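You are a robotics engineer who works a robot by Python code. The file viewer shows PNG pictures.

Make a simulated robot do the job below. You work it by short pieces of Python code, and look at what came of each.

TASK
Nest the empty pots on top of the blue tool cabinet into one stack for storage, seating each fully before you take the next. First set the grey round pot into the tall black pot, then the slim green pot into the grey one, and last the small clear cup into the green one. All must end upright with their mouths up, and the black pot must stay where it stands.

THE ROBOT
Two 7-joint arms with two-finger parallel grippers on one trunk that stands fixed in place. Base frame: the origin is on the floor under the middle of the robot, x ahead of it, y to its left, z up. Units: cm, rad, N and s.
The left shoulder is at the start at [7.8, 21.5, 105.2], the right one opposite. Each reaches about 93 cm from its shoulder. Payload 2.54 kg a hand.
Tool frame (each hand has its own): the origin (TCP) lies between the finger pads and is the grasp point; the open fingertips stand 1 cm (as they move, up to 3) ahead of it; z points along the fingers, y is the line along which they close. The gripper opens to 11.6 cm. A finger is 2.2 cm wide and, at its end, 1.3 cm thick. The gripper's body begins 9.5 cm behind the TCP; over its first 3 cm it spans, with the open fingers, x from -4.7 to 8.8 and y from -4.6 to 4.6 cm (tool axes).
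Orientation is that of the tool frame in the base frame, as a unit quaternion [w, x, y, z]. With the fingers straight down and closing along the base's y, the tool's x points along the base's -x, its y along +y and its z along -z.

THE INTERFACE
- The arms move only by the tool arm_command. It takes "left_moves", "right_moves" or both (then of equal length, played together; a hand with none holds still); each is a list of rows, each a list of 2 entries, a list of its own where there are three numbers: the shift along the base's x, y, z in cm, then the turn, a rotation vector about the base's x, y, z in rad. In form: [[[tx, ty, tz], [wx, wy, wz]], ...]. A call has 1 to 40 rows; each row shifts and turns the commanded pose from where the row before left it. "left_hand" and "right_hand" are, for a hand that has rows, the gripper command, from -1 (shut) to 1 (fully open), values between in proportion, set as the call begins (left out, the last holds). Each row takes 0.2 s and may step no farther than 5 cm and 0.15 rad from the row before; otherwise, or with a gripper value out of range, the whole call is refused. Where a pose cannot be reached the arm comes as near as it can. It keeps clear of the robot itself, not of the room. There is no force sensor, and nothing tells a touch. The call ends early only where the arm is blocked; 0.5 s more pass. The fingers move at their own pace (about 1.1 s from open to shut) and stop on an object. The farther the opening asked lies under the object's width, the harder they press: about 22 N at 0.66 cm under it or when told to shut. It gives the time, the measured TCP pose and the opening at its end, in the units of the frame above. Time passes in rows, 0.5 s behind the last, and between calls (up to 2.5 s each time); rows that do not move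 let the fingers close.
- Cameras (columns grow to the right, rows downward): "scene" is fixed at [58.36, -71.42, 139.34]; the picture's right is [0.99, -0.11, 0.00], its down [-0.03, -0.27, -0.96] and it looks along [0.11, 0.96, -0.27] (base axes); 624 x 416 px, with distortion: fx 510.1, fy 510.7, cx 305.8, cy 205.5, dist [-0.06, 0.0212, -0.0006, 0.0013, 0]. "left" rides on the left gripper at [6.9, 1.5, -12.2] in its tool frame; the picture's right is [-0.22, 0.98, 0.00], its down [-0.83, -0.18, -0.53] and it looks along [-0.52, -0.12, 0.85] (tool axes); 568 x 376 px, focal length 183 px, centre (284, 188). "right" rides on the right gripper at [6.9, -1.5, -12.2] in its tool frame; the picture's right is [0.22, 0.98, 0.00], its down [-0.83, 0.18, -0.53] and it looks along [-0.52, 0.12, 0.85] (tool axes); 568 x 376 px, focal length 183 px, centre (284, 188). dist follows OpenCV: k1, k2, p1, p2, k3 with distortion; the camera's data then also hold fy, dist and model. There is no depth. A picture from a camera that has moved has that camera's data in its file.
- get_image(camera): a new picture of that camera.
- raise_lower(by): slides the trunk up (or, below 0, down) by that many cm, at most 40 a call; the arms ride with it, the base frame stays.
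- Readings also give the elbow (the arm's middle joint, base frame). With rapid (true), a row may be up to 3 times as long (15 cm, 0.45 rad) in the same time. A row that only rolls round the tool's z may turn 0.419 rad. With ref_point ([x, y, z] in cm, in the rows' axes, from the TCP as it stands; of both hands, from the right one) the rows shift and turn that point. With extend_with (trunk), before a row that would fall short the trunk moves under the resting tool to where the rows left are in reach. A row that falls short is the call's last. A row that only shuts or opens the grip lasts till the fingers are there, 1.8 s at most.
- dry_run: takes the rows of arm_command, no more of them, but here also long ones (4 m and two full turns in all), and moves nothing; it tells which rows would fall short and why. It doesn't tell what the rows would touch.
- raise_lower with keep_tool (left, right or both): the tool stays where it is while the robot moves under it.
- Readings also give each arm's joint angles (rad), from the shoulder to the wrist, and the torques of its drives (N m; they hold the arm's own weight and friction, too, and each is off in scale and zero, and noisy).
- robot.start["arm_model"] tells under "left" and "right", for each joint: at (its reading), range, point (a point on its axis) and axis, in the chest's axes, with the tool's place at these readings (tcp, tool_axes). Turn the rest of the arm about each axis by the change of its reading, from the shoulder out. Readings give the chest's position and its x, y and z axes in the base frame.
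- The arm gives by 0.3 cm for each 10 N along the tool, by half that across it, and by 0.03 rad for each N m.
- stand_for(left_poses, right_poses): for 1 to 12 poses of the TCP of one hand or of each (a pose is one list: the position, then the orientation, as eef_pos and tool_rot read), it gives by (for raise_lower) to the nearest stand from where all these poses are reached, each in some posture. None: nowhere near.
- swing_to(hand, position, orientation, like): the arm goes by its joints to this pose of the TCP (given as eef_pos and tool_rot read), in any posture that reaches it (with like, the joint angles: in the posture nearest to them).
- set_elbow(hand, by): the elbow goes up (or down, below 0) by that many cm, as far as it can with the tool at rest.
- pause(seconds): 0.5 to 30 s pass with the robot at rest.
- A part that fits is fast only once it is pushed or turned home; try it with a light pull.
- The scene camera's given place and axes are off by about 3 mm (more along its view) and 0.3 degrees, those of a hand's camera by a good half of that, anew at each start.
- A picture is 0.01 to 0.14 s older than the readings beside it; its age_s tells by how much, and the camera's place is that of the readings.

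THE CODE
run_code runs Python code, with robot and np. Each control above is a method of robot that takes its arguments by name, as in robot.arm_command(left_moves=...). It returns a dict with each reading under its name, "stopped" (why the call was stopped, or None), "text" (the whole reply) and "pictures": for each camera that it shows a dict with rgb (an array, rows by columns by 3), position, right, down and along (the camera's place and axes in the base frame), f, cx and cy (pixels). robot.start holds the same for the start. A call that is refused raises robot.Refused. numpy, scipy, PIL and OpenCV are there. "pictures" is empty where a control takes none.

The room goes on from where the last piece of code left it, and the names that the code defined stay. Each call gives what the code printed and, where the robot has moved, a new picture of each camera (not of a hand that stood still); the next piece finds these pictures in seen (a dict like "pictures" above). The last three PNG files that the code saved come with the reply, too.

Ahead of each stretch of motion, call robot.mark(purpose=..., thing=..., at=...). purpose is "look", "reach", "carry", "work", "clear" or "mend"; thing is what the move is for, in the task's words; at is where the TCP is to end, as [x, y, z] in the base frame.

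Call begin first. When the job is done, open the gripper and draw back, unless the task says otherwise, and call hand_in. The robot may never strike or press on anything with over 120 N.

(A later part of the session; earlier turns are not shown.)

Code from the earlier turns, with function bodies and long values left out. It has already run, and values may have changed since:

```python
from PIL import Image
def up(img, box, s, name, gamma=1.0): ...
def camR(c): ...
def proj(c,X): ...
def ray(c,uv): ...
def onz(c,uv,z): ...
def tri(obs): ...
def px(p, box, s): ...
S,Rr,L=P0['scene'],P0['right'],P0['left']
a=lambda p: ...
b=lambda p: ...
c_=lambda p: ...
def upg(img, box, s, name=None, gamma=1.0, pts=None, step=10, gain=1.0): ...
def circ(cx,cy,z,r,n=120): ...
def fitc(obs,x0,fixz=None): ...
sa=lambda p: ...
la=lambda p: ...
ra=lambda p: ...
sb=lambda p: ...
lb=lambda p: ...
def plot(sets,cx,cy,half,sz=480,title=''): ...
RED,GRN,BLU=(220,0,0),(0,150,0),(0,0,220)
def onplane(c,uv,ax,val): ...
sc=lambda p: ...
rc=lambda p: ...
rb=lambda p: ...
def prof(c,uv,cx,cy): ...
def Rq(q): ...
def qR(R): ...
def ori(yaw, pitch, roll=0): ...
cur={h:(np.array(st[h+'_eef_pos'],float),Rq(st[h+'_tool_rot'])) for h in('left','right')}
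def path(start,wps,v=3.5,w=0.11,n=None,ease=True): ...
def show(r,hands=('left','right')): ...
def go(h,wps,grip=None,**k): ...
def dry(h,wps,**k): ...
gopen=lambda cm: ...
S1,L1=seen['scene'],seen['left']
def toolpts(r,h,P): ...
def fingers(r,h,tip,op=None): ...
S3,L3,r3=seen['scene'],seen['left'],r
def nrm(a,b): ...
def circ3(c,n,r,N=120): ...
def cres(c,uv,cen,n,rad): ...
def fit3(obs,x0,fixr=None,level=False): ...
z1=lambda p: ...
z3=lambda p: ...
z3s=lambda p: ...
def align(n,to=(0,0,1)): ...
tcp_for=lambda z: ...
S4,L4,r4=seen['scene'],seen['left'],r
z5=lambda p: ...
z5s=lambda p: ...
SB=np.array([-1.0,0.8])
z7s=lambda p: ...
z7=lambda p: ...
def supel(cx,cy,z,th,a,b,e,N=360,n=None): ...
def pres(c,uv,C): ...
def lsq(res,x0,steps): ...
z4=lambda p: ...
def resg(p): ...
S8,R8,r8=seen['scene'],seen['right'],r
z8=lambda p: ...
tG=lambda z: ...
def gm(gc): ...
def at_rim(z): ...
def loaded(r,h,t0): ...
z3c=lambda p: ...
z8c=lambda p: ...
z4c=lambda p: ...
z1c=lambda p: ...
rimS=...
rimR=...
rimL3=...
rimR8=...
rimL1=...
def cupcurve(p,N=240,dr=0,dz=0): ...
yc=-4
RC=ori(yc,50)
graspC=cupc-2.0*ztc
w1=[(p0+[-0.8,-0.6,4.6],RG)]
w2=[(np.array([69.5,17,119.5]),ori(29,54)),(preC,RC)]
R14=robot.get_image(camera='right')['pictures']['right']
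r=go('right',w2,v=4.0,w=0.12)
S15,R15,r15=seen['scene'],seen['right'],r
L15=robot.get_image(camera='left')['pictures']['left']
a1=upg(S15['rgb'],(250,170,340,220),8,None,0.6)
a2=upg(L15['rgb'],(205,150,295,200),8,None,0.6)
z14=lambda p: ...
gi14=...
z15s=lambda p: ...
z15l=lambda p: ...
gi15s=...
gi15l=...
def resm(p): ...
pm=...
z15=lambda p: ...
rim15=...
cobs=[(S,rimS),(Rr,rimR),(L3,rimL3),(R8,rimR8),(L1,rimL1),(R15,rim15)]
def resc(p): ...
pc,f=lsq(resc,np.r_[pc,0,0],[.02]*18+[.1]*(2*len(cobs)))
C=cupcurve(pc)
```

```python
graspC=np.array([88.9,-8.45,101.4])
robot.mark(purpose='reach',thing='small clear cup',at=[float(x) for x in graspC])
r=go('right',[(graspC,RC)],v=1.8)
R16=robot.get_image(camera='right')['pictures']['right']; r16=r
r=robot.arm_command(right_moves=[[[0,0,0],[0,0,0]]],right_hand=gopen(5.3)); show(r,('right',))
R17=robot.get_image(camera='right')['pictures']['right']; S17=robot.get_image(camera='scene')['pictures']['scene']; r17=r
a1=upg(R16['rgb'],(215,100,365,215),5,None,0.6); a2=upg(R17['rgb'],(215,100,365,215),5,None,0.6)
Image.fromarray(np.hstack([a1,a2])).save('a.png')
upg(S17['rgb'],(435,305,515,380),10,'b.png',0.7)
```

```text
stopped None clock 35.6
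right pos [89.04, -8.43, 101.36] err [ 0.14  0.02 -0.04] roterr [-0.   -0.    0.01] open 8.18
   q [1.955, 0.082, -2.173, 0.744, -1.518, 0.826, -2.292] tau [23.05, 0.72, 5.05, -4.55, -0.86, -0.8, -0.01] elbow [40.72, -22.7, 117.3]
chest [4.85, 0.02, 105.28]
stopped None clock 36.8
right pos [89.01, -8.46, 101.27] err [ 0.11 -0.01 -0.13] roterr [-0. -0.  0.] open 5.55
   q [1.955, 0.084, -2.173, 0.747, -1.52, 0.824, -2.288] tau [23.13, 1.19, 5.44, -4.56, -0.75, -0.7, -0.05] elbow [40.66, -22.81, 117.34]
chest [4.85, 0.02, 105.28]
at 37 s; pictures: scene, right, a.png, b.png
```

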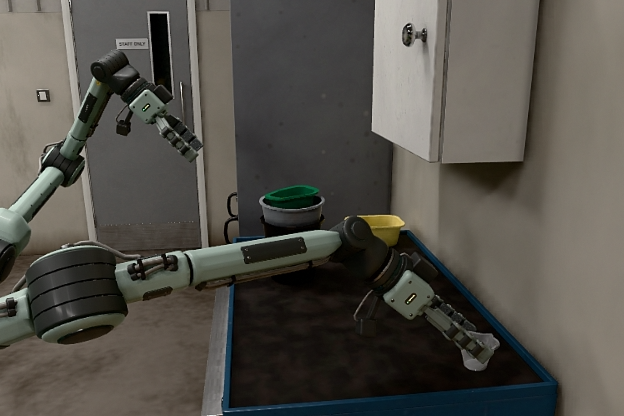

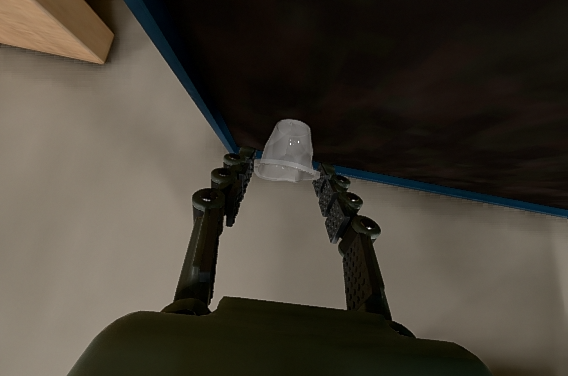

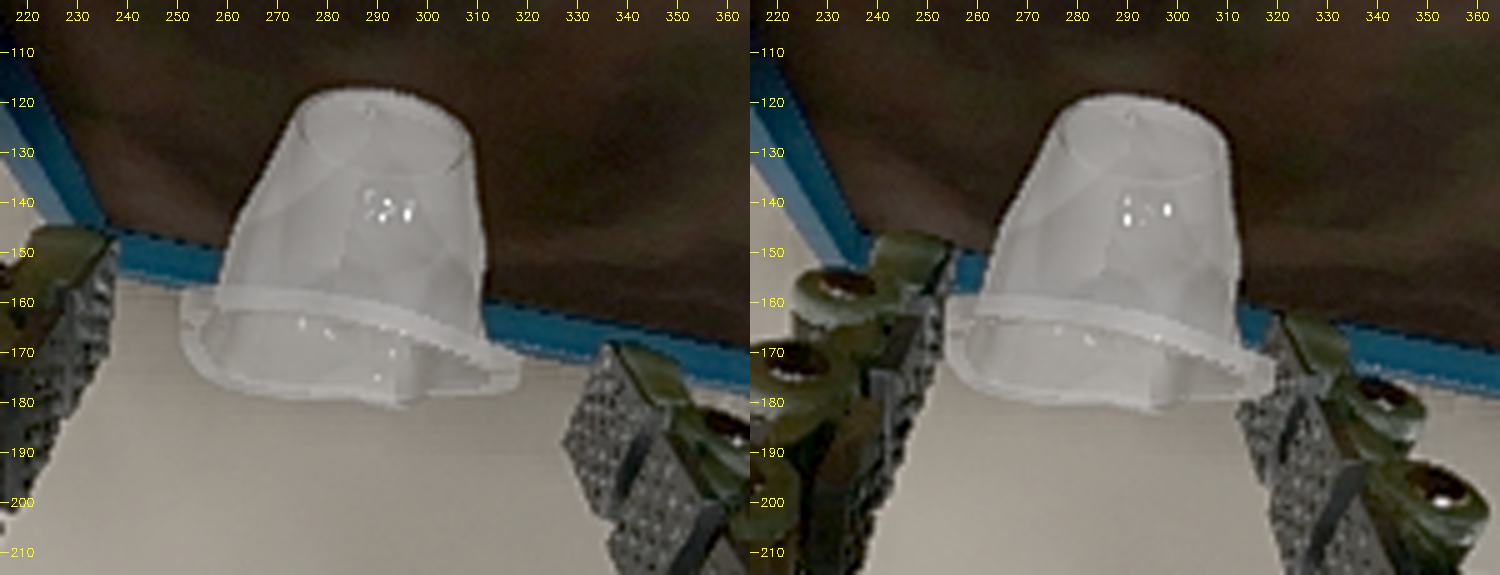

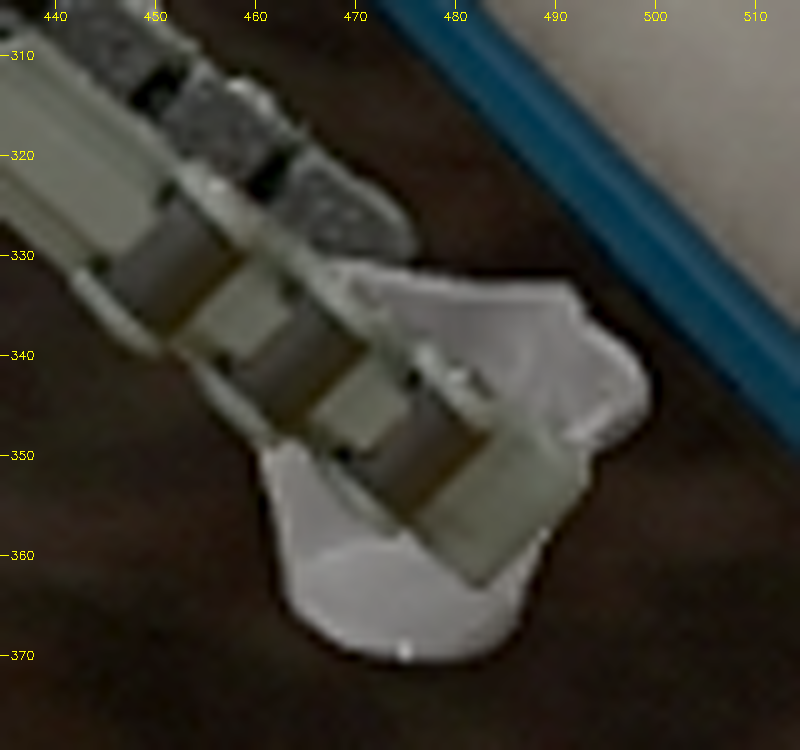

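```python
ym=39.0; RM=ori(ym,50); um=np.array([np.cos(np.radians(ym)),np.sin(np.radians(ym)),0]); nm=np.array([-um[1],um[0],0])
MC=np.array([67.1,27.85,0])
tC=lambda z: MC-2.0*um+[-0.1,0.1,z]
wps=[(graspC+[-1.0,0.5,5],ori(-3,50)),(np.array([77,6,116.5]),ori(17,50)),(np.array([68.3,20,121.6]),ori(34,50)),(tC(121.2),RM)]
rr=dry('right',wps,v=3.3)
if 'every row is in reach' in rr['text']:
    robot.mark(purpose='carry',thing='small clear cup',at=[float(x) for x in tC(117.1)])
    r=go('right',wps,v=3.3)
```

```text
18 every row is in reach
stopped None clock 41.0
right pos [65.64, 26.49, 121.08] err [ 0.19 -0.2  -0.12] roterr [ 0. -0.  0.] open 5.45
   q [2.258, -0.201, -1.723, 0.817, -1.216, 1.007, -2.709] tau [17.22, 7.43, 6.16, -4.11, -0.45, -1.09, -0.1] elbow [34.31, -12.41, 126.55]
chest [4.82, 0.03, 105.18]
at 41 s; pictures: scene, right
```

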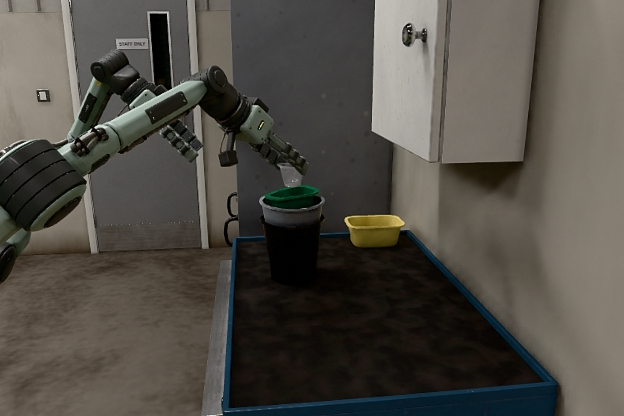

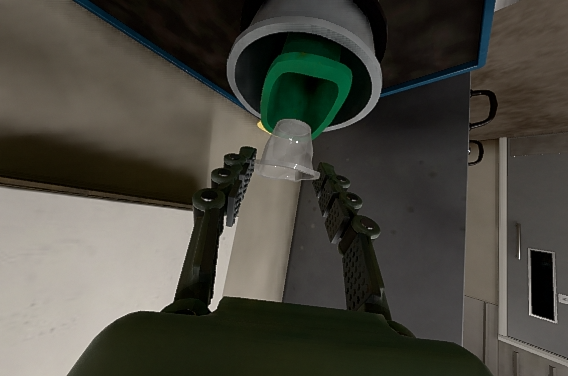

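```python
S18,R18,r18=seen['scene'],seen['right'],r
L18=robot.get_image(camera='left')['pictures']['left']
mouth=supel(*pm[:7],N=200,n=nrm(*pm[7:9]))
upg(R18['rgb'],(235,40,365,200),6,'a.png',0.65,pts=[(proj(R18,mouth),(255,0,0))])
a1=upg(S18['rgb'],(255,140,335,220),9,None,0.65,pts=[(proj(S18,mouth)+SB,(255,0,0))])
a2=upg(L18['rgb'],(210,155,290,235),9,None,0.65,pts=[(proj(L18,mouth),(255,0,0))])
Image.fromarray(np.hstack([a1,a2])).save('b.png')
a1=upg(R17['rgb'],(240,110,340,195),7,None,0.65); a2=upg(R18['rgb'],(240,110,340,195),7,None,0.65)
Image.fromarray(np.hstack([a1,a2])).save('c.png')
```

```text
at 41 s; pictures: a.png, b.png, c.png
```

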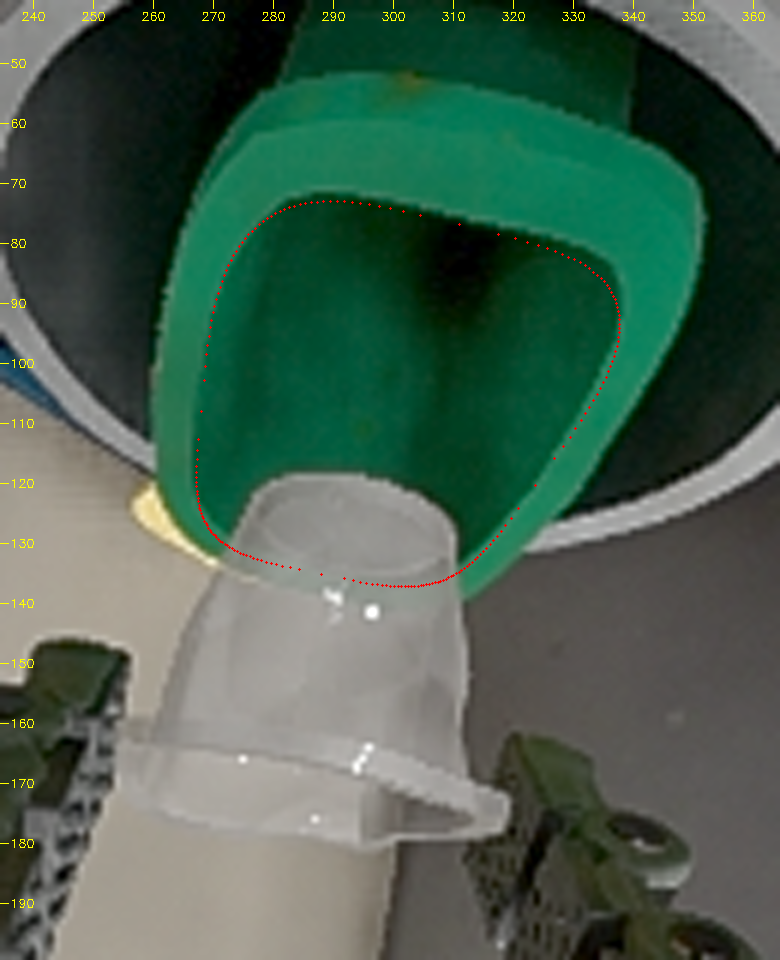

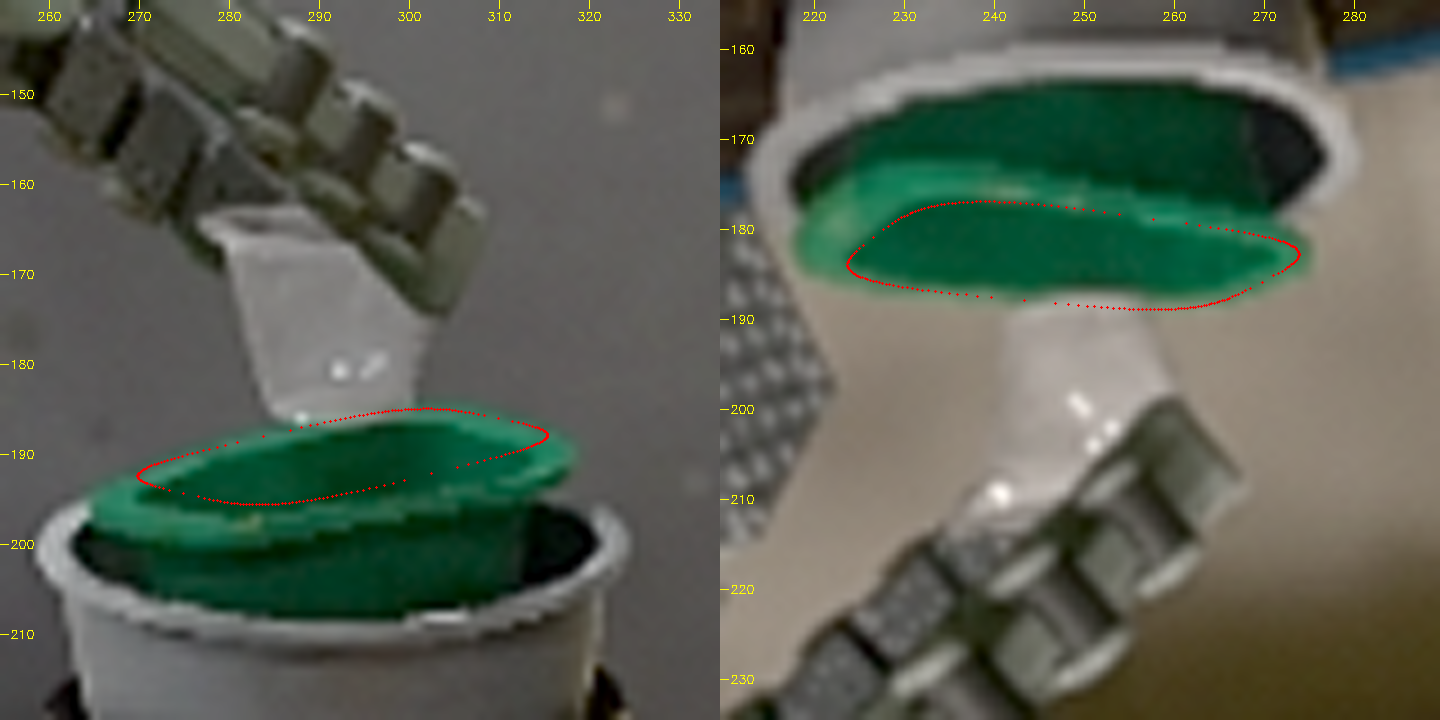

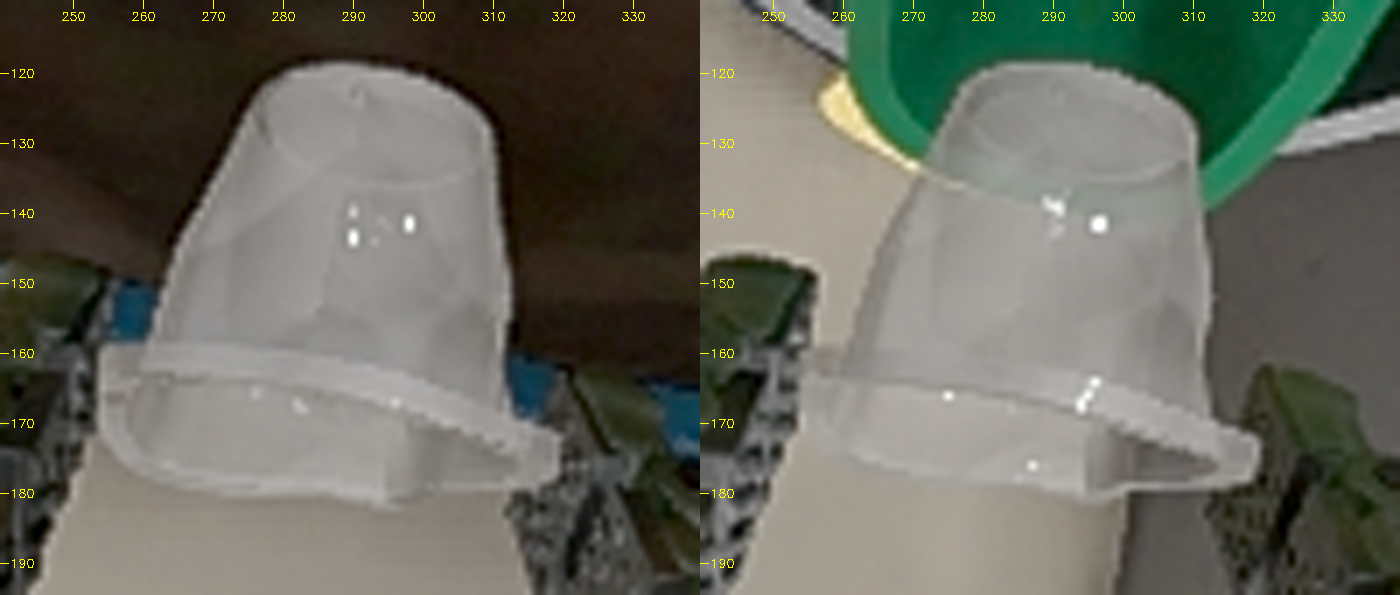

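```python
def onpl(c,uv,p0,n):
    d=ray(c,uv); o=np.array(c['position']); return o+d*(((np.array(p0)-o)@n)/(d@n))[:,None]
pa=np.array(r18['right_eef_pos'])
loc=lambda W:np.c_[(W-pa)@um,(W-pa)@nm,W[:,2]]
z18=lambda p:px(p,(235,40),6)
gi18=z18([(193,440),(198,370),(207,300),(225,240),(275,200),(330,193),(430,208),(540,232),(605,258),(622,300),(605,375),(560,450),(510,520),(470,565),(200,505)])
# refit with both right-camera views
def resm2(p):
    Cg=supel(*p[:7],n=nrm(p[7],p[8])); return np.r_[pres(R14,gi14,Cg),pres(R18,gi18,Cg),np.array(pres(S15,gi15s+p[9:11],Cg))*.5,np.array(pres(L15,gi15l+p[11:13],Cg))*.5,p[9:13]]
pm2,f=lsq(resm2,pm,[.02,.02,.02,.005,.02,.02,.05,.003,.003,.1,.1,.1,.1]); print(pm2,np.degrees(pm2[3]),np.sqrt(np.mean(f**2)))
print('mouth in hand frame\n',loc(onz(R18,gi18,pm2[2])))
print('cup rim edges',loc(onpl(R18,z18([(118,725),(118,770),(512,800),(510,830)]),pa+1.2*um,um)))
print('cup body',loc(onpl(R18,z18([(155,720),(468,760),(468,660),(252,495),(455,520)]),pa+1.5*um,um)))
cc=np.array([91.0,-8.75,99.2])
for nm_,c,pts in (('R8',R8,z8c([(268,385),(735,570),(170,480),(787,660)])),('Rr',Rr,rb([(280,350),(545,365),(215,490),(605,440)])),('S',S,sc([(212,385),(700,425),(152,305),(772,340)])),('L4',L4,z4c([(400,815),(560,835),(352,850),(583,875)])),('R15',R15,z15([(228,430),(735,530),(143,520),(820,600)]))):
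    d=cc-np.array(c['position']); d[2]=0; d/=np.linalg.norm(d); t=np.array([-d[1],d[0],0])
    W=onpl(c,pts,cc,d); s=(W-cc)@t
    print(nm_,'dir',round(np.degrees(np.arctan2(t[1],t[0]))%180),'body',round(abs(s[1]-s[0]),2),'rim',round(abs(s[3]-s[2]),2),s)
```

```text
[ 67.09  27.83 114.55   0.71   5.25   2.68   3.92   0.     0.04  -0.13  -1.67   0.02   1.  ] 40.428689135319374 0.6160514216953236
mouth in hand frame
 [[  2.84  -2.62 114.55]
 [  0.93  -2.63 114.55]
 [ -0.63  -2.59 114.55]
 [ -1.79  -2.44 114.55]
 [ -2.61  -1.93 114.55]
 [ -2.91  -1.35 114.55]
 [ -3.07  -0.26 114.55]
 [ -3.14   0.98 114.55]
 [ -3.02   1.8  114.55]
 [ -2.46   2.25 114.55]
 [ -1.1    2.64 114.55]
 [  0.76   2.75 114.55]
 [  3.04   2.77 114.55]
 [  4.95   2.65 114.55]
 [  4.98  -2.39 114.55]]
cup rim edges [[  1.2   -2.79 119.81]
 [  1.2   -2.67 120.44]
 [  1.2    2.92 119.76]
 [  1.2    2.96 120.2 ]]
cup body [[  1.5   -2.31 119.56]
 [  1.5    2.27 119.21]
 [  1.5    2.04 117.71]
 [  1.5   -1.55 115.92]
 [  1.5    1.52 115.59]]
R8 dir 96 body 4.66 rim 6.01 [-2.39  2.27 -3.    3.  ]
Rr dir 102 body 4.3 rim 6.12 [-2.06  2.23 -2.97  3.15]
S dir 152 body 4.91 rim 6.2 [ 2.62 -2.29  3.32 -2.88]
L4 dir 52 body 4.28 rim 6.04 [-2.07  2.21 -3.23  2.82]
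R15 dir 91 body 4.69 rim 6.15 [-2.21  2.48 -2.8   3.35]
at 41 s; pictures: none, as the robot has not moved
```

```python
Co=cupcurve(pc,dr=0.2)
def R2(a): a=np.radians(a); return np.array([[np.cos(a),-np.sin(a)],[np.sin(a),np.cos(a)]])
ctr=pc[:2]
Q=(Co[:,:2]-ctr)@R2(-2).T+ctr-np.array(r17['right_eef_pos'][:2])
Q=Q@R2(yc)            # hand frame (u,n)
sel=(Q[:,0]>0.3)&(Q[:,0]<2.1)
sh=(2.94-2.79)/2-(Q[sel,1].max()+Q[sel,1].min())/2; Q[:,1]+=sh
com=(ctr-np.array(r17['right_eef_pos'][:2]))@R2(yc)+[0,sh]; print('shift',sh,'com',com)
slot=40.2; ims=[]
for yh in (39,29,22):
    W=Q@R2(yh-slot).T; cm=R2(yh-slot)@com
    mid=(W[:,1].max()+W[:,1].min())/2
    up_=W[W[:,1]-mid>2.68,0]-cm[0]; lo_=W[W[:,1]-mid<-2.68,0]-cm[0]
    print(yh,'width',np.ptp(W[:,1]).round(2),'mid',mid.round(2),'com',cm,'support +',up_.min().round(2),up_.max().round(2),' -',lo_.min().round(2),lo_.max().round(2))
    ims.append(plot([(W[::3]-[cm[0],mid],RED),(supel(0,0,0,0,5.1,2.68,3.9,N=80),GRN)],0,0,6,title=str(yh)))
Image.fromarray(np.hstack(ims)).save('a.png')
```

```text
shift 0.018602005396396448 com [ 2.02 -0.13]
39 width 5.73 mid 0.05 com [ 2.01 -0.17] support + -1.55 -0.35  - -1.55 2.06
29 width 6.06 mid -0.32 com [ 1.95 -0.52] support + -1.39 0.24  - -1.12 2.14
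22 width 6.27 mid -0.59 com [ 1.87 -0.75] support + -1.29 0.52  - -0.39 2.06
at 41 s; pictures: a.png
```

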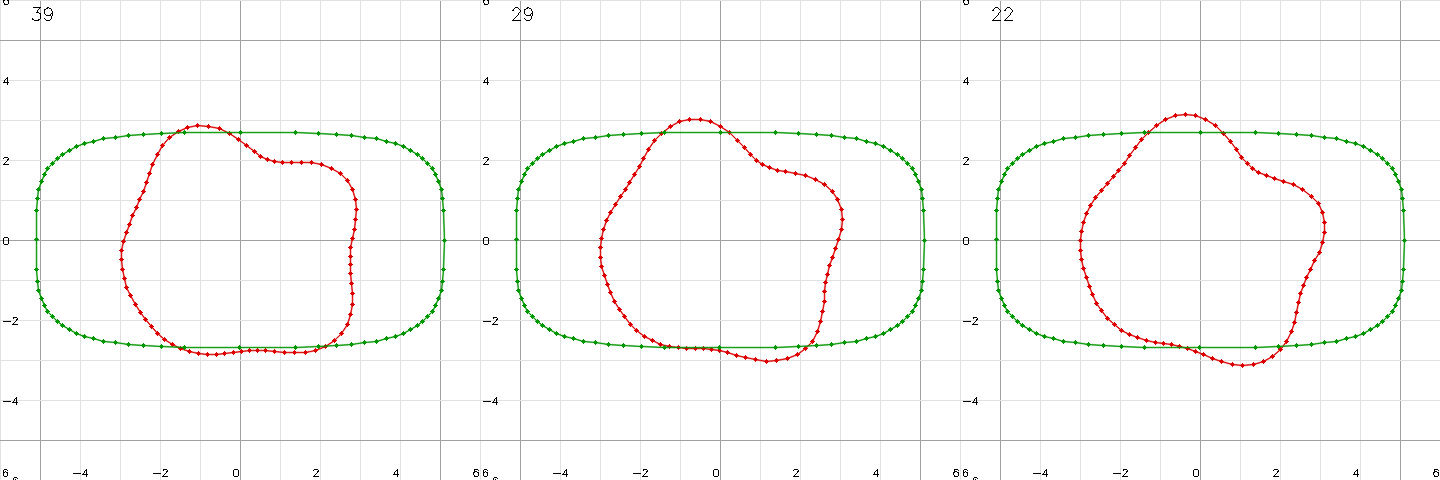

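```python
yh=28; RM2=ori(yh,50)
us=np.array([np.cos(np.radians(slot)),np.sin(np.radians(slot)),0]); ns=np.array([-us[1],us[0],0])
W=Q@R2(yh-slot).T; cm=R2(yh-slot)@com; mid=(W[:,1].max()+W[:,1].min())/2
M0=pa+2.1*um+0.065*nm; M0[2]=0
want=M0+0.1*us-cm[0]*us-(mid-0.03)*ns
print(want)
cmd=want+[-0.14,0.15,0]
r=go('right',[(cmd+[0,0,119.6],ori(31,50)),(cmd+[0,0,117.35],RM2)],v=1.3,w=0.08)
S19,R19,L19=[robot.get_image(camera=c)['pictures'][c] for c in('scene','right','left')]; r19=r
print('off (along, across)',(np.array(r['right_eef_pos'])-want)@us,(np.array(r['right_eef_pos'])-want)@ns)
upg(R19['rgb'],(225,100,365,205),8,'a.png',0.65)
a1=upg(S19['rgb'],(255,150,335,220),9,None,0.65); a2=upg(L19['rgb'],(210,155,290,225),9,None,0.65)
Image.fromarray(np.hstack([a1,a2])).save('b.png')
```

```text
[65.57 26.97  0.  ]
stopped None clock 42.6
right pos [65.38, 26.92, 117.21] err [-0.05 -0.2  -0.14] roterr [-0.   -0.    0.01] open 5.45
   q [2.295, -0.255, -1.84, 0.897, -1.307, 0.991, -2.396] tau [16.38, 8.49, 5.35, -5.19, -0.93, -0.93, 0.0] elbow [33.45, -10.81, 126.76]
chest [4.82, 0.04, 105.18]
off (along, across) -0.1790758384093334 0.08965393200720041
at 43 s; pictures: scene, right, a.png, b.png
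```

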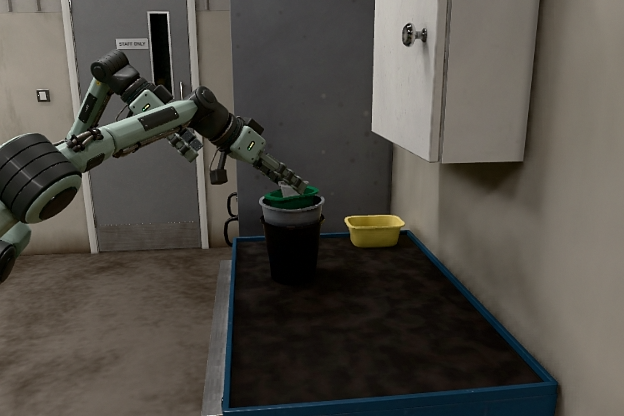

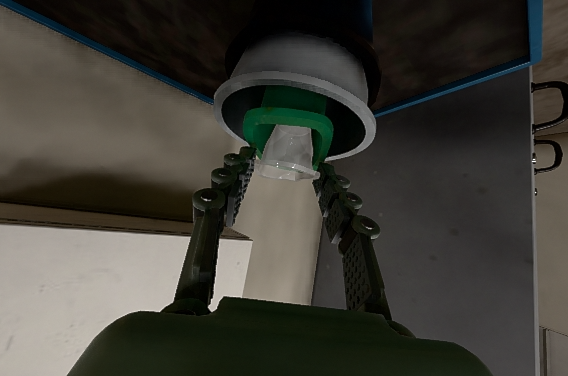

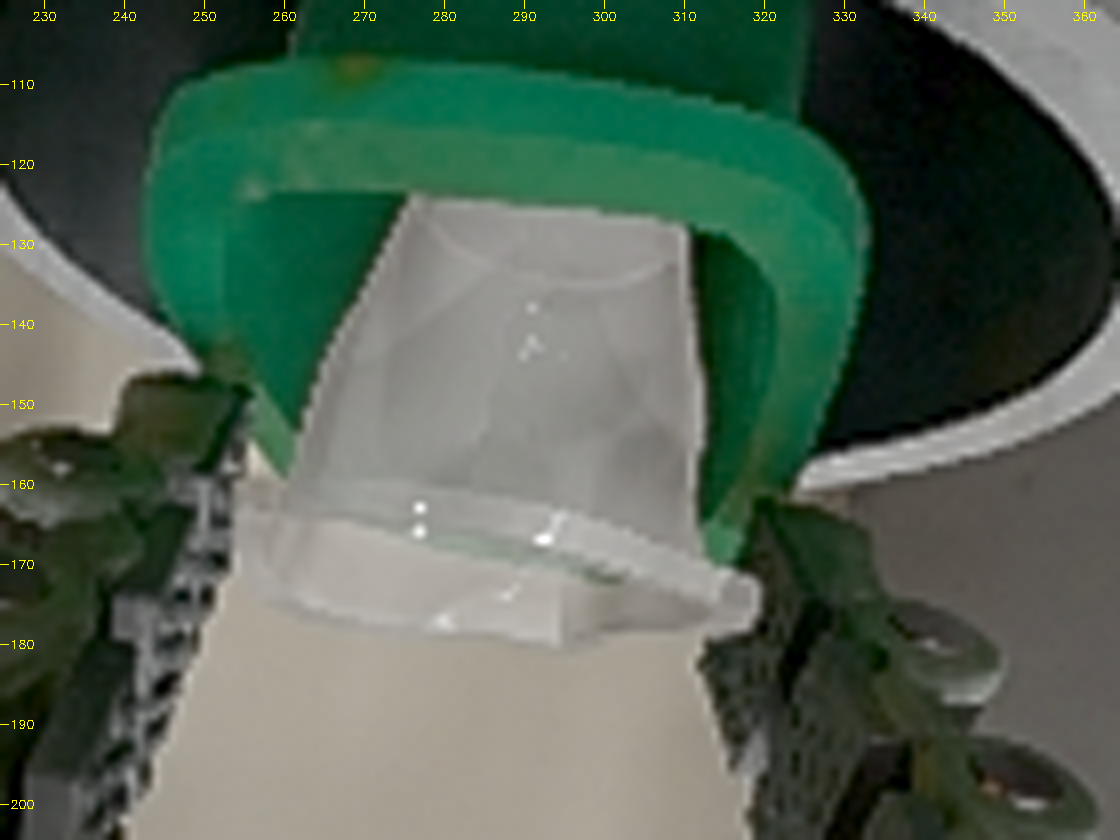

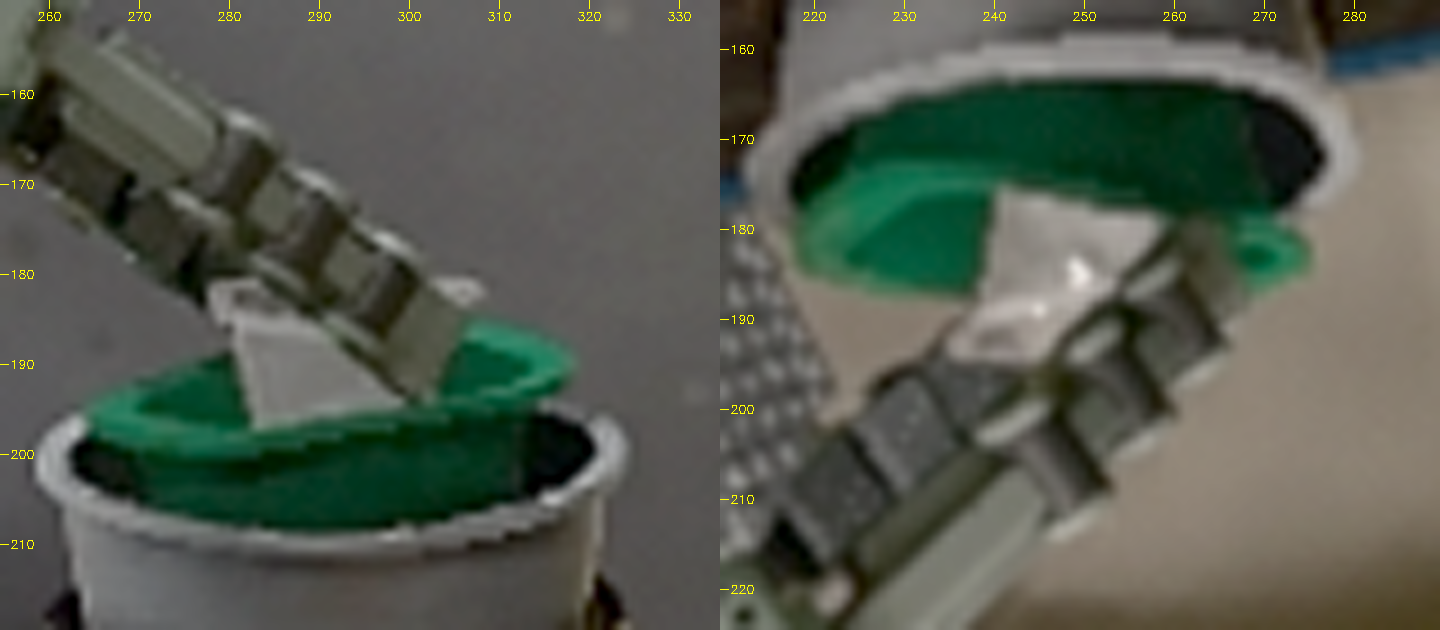

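```python
pa19=np.array(r19['right_eef_pos']); Ra=Rq(r19['right_tool_rot']).as_matrix(); yact=np.degrees(np.arctan2(Ra[1,2],Ra[0,2])); print(yact)
Wc=Q@R2(yact).T+pa19[:2]; zc=Co[:,2]-r17['right_eef_pos'][2]+pa19[2]
mouth=supel(*pm2[:7],N=200,n=nrm(*pm2[7:9]))
upg(R19['rgb'],(225,100,365,205),8,'a.png',0.65,pts=[(proj(R19,mouth),(255,0,0)),(proj(R19,np.c_[Wc,zc]),(0,0,255)),(proj(R19,np.c_[Wc,np.full(len(Wc),114.5)]),(255,255,0)),(proj(R19,fingers(r19,'right',2.6)),(0,255,255))])
z19=lambda p:px(p,(225,100),8)
E=onz(R19,z19([(222,260),(226,330),(255,395),(295,435),(778,300),(775,380),(755,450),(715,520)]),114.5)
print('edges',np.c_[(E-M0)@us,(E-M0)@ns]); s=(np.c_[Wc,zc*0]-M0)@ns; print('cup rim',s.min(),s.max())
```

```text
28.12748374670847
edges [[-3.8  -2.14]
 [-2.2  -2.5 ]
 [-0.42 -2.6 ]
 [ 0.79 -2.38]
 [-4.42  2.62]
 [-2.79  2.82]
 [-0.88  2.87]
 [ 1.77  2.7 ]]
cup rim -2.9192125662056863 3.1686535077410656
at 43 s; pictures: a.png
```

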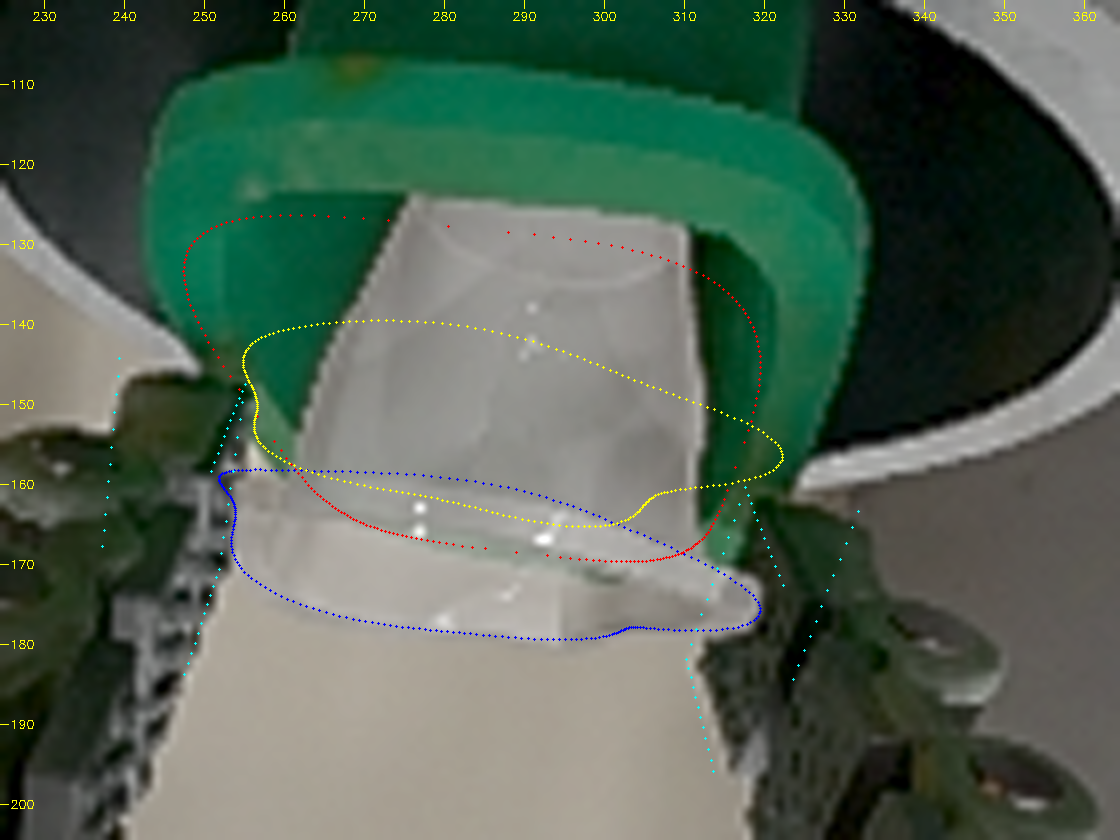

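```python
p0=cur['right'][0].copy()
r=go('right',[(p0+[0,0,-0.27],RM2)],n=1)
R20=robot.get_image(camera='right')['pictures']['right']; r20=r
upg(R20['rgb'],(225,100,365,205),8,'a.png',0.65)
dd=np.array(r['right_eef_pos'])-pa19; print('moved along, across, z',dd@us,dd@ns,dd[2])
if abs(dd@ns)<0.16:
    robot.mark(purpose='clear',thing='small clear cup',at=[56.0,13.0,124.0])
    r=robot.arm_command(right_moves=[[[0,0,0],[0,0,0]]],right_hand=gopen(8.0)); show(r,('right',))
    S21,R21,L21=[robot.get_image(camera=c)['pictures'][c] for c in('scene','right','left')]; r21=r
    upg(R21['rgb'],(225,100,365,205),8,'b.png',0.65)
    a1=upg(S21['rgb'],(255,150,335,220),9,None,0.65); a2=upg(L21['rgb'],(210,155,290,225),9,None,0.65)
    Image.fromarray(np.hstack([a1,a2])).save('c.png')
```

```text
stopped None clock 43.0
right pos [65.43, 27.05, 117.01] err [-0.   -0.07 -0.07] roterr [ 0.   -0.01  0.  ] open 5.45
   q [2.293, -0.251, -1.843, 0.908, -1.312, 0.984, -2.384] tau [16.31, 7.66, 4.81, -4.79, -0.77, -0.54, -0.06] elbow [33.17, -10.77, 126.74]
chest [4.81, 0.04, 105.18]
moved along, across, z 0.12209930083585373 0.06702059933629785 -0.19999999999998863
stopped None clock 43.9
right pos [65.47, 27.05, 116.87] err [ 0.04 -0.07 -0.21] roterr [ 0.   -0.01  0.  ] open 8.01
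   q [2.293, -0.25, -1.845, 0.911, -1.312, 0.983, -2.382] tau [16.65, 7.33, 5.51, -5.56, -0.77, -0.78, -0.1] elbow [33.2, -10.88, 126.76]
chest [4.82, 0.04, 105.18]
at 44 s; pictures: scene, right, a.png, b.png, c.png
```

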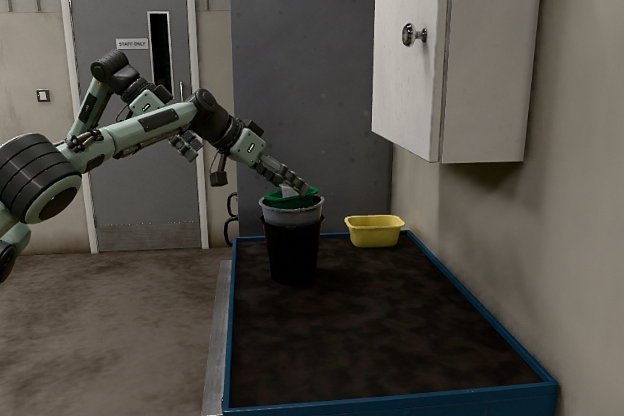

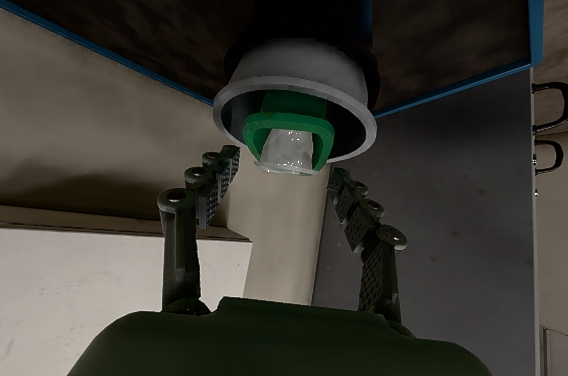

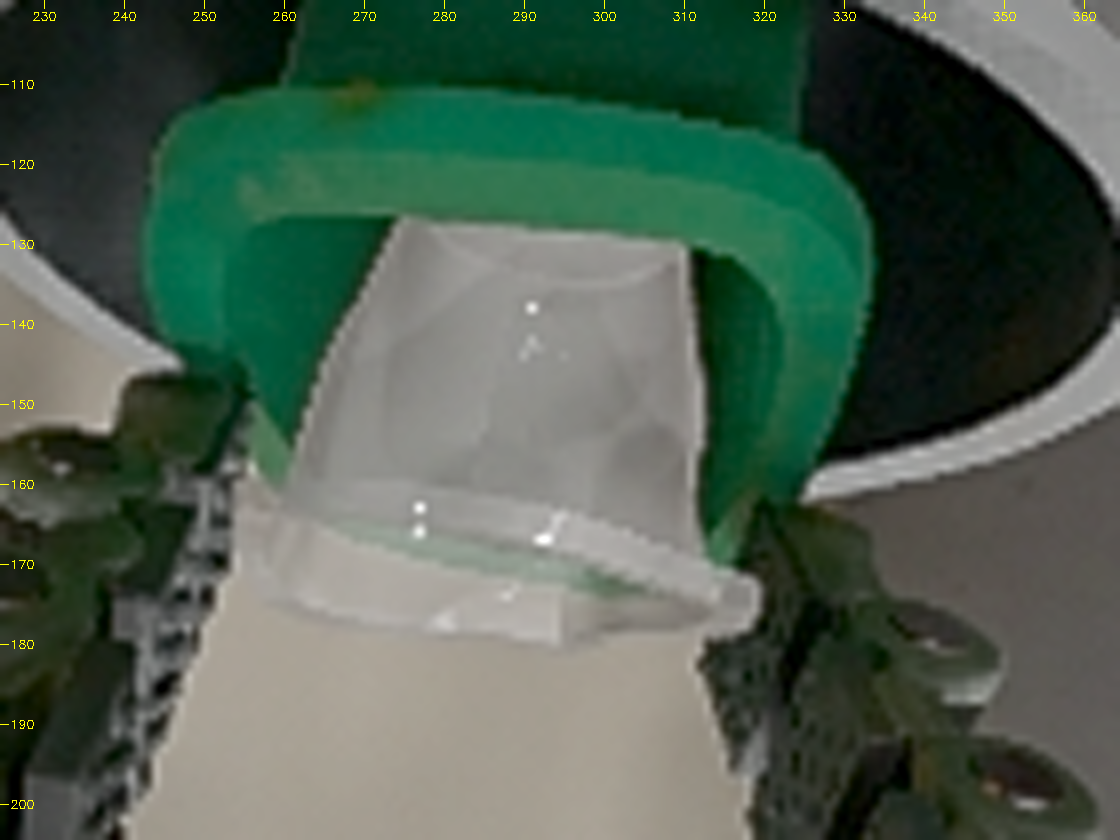

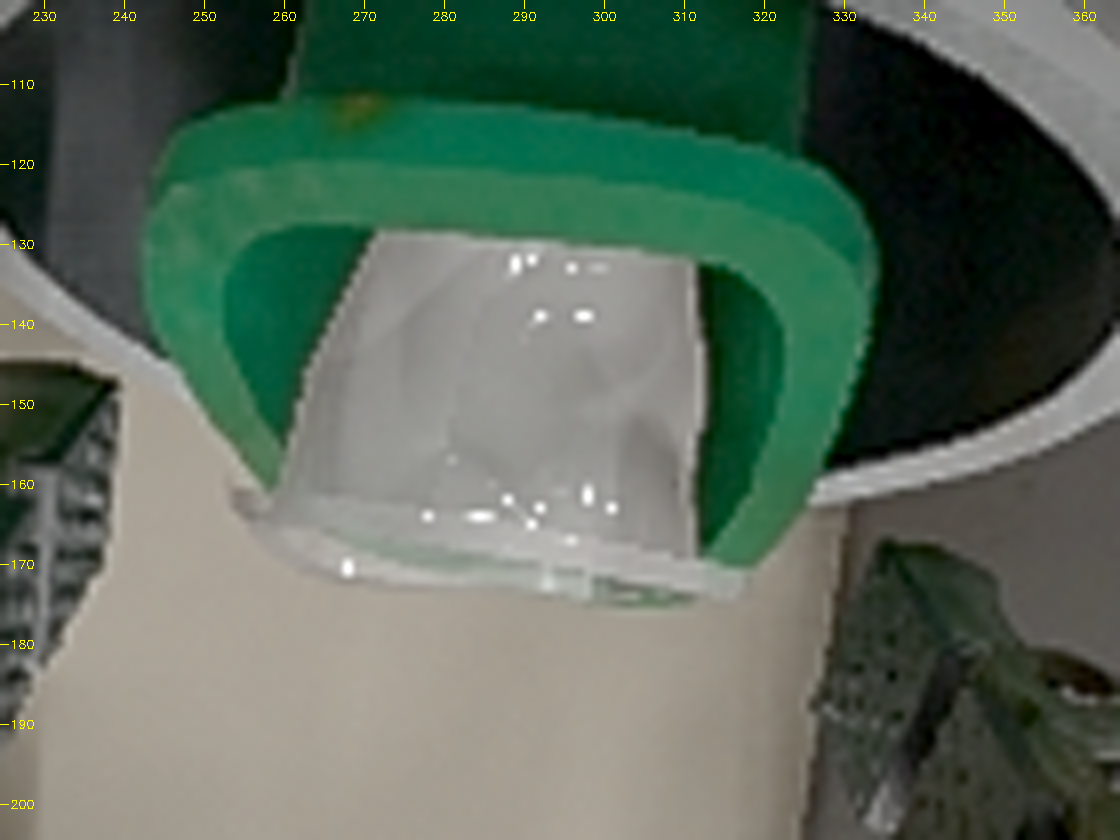

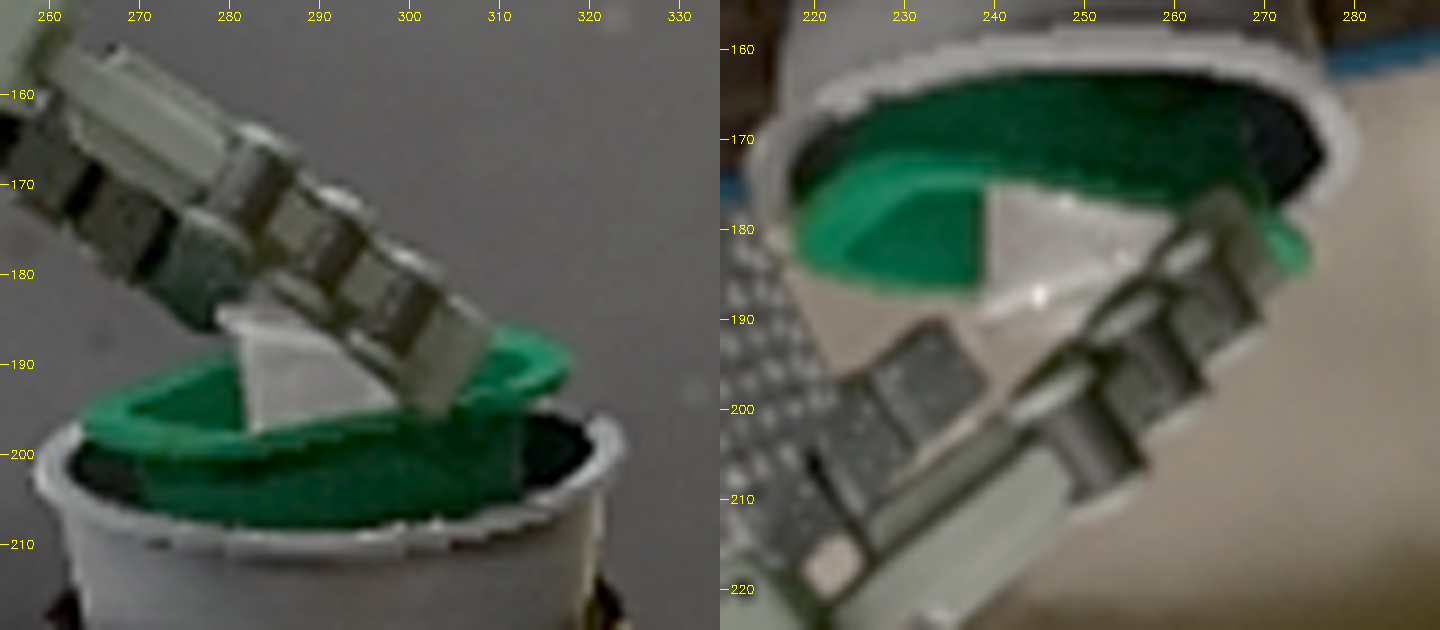

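```python
S22,R22,L22=[robot.get_image(camera=c)['pictures'][c] for c in('scene','right','left')]
def avg(cam,n=5):
    ps=[robot.get_image(camera=cam)['pictures'][cam] for _ in range(n)]
    return np.mean([p['rgb'].astype(float) for p in ps],0)
Ra_=avg('right'); Sa_=avg('scene'); La_=avg('left')
upg(Ra_,(240,115,340,190),12,'a.png',0.7)
a1=upg(Sa_,(262,165,322,210),12,None,0.65); a2=upg(La_,(215,163,280,208),12,None,0.65)
Image.fromarray(np.hstack([a1,a2])).save('b.png')
print(np.abs(R22['rgb'].astype(float)-R21['rgb'])[120:180,250:325].mean(), R22['age_s'])
```

```text
2.517185185185185 0.052
at 44 s; pictures: a.png, b.png
```

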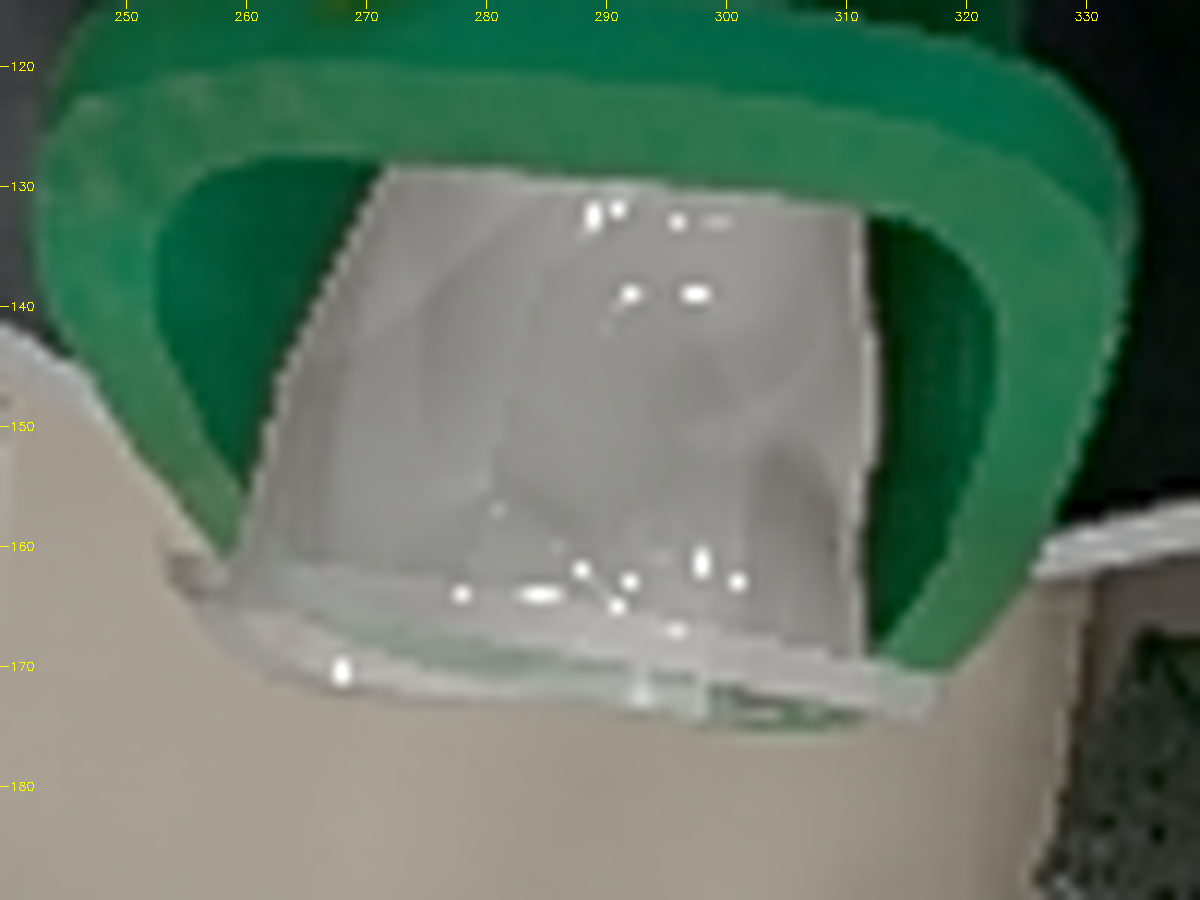

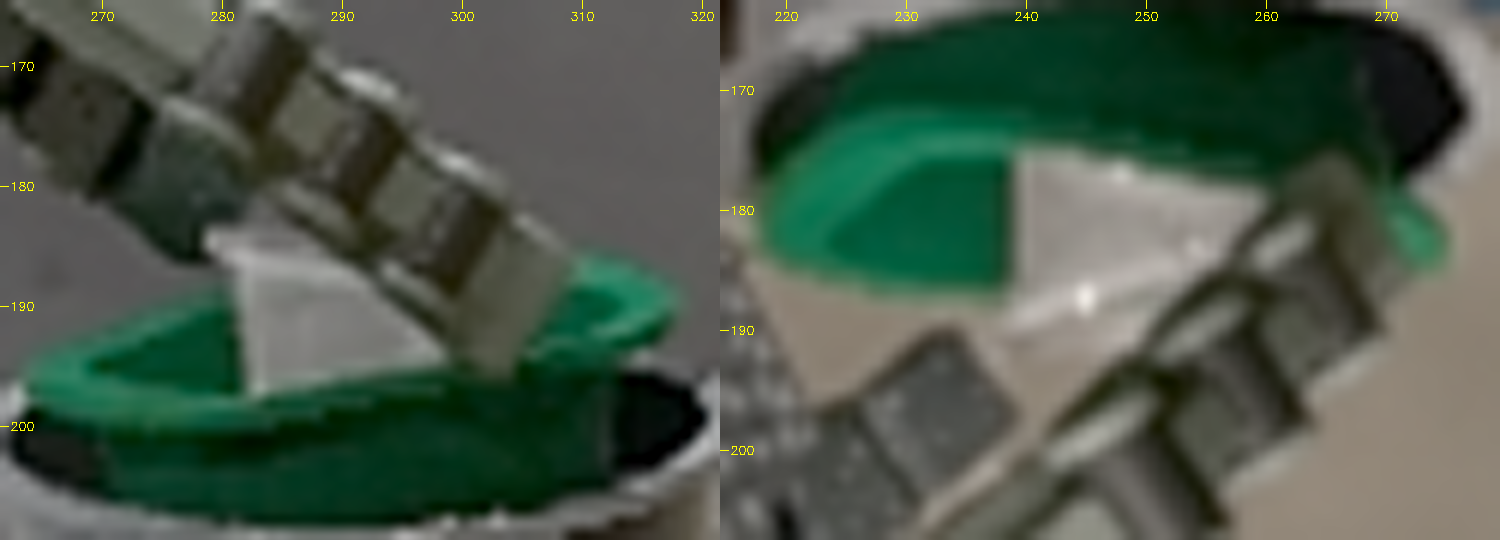

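```python
p0=cur['right'][0].copy(); uh=np.array([np.cos(np.radians(yh)),np.sin(np.radians(yh)),0])
r=go('right',[(p0-2.0*uh+[0,0,5.0],RM2)],v=2.2,ease=False)
S23,R23,L23=[robot.get_image(camera=c)['pictures'][c] for c in('scene','right','left')]; r23=r
Ra_=avg('right'); Sa_=avg('scene'); La_=avg('left')
upg(Ra_,(240,65,350,155),11,'a.png',0.7)
a1=upg(Sa_,(258,170,328,215),11,None,0.65); a2=upg(La_,(215,163,280,208),11,None,0.65)
Image.fromarray(np.hstack([a1,a2])).save('b.png')
```

```text
stopped None clock 45.0
right pos [63.72, 26.21, 122.22] err [0.05 0.03 0.14] roterr [ 0.   -0.01  0.  ] open 8.01
   q [2.367, -0.246, -1.805, 0.852, -1.239, 1.063, -2.452] tau [15.57, 7.77, 4.6, -5.74, -0.87, -0.93, -0.04] elbow [31.43, -11.28, 128.47]
chest [4.83, 0.05, 105.23]
at 45 s; pictures: scene, right, a.png, b.png
```

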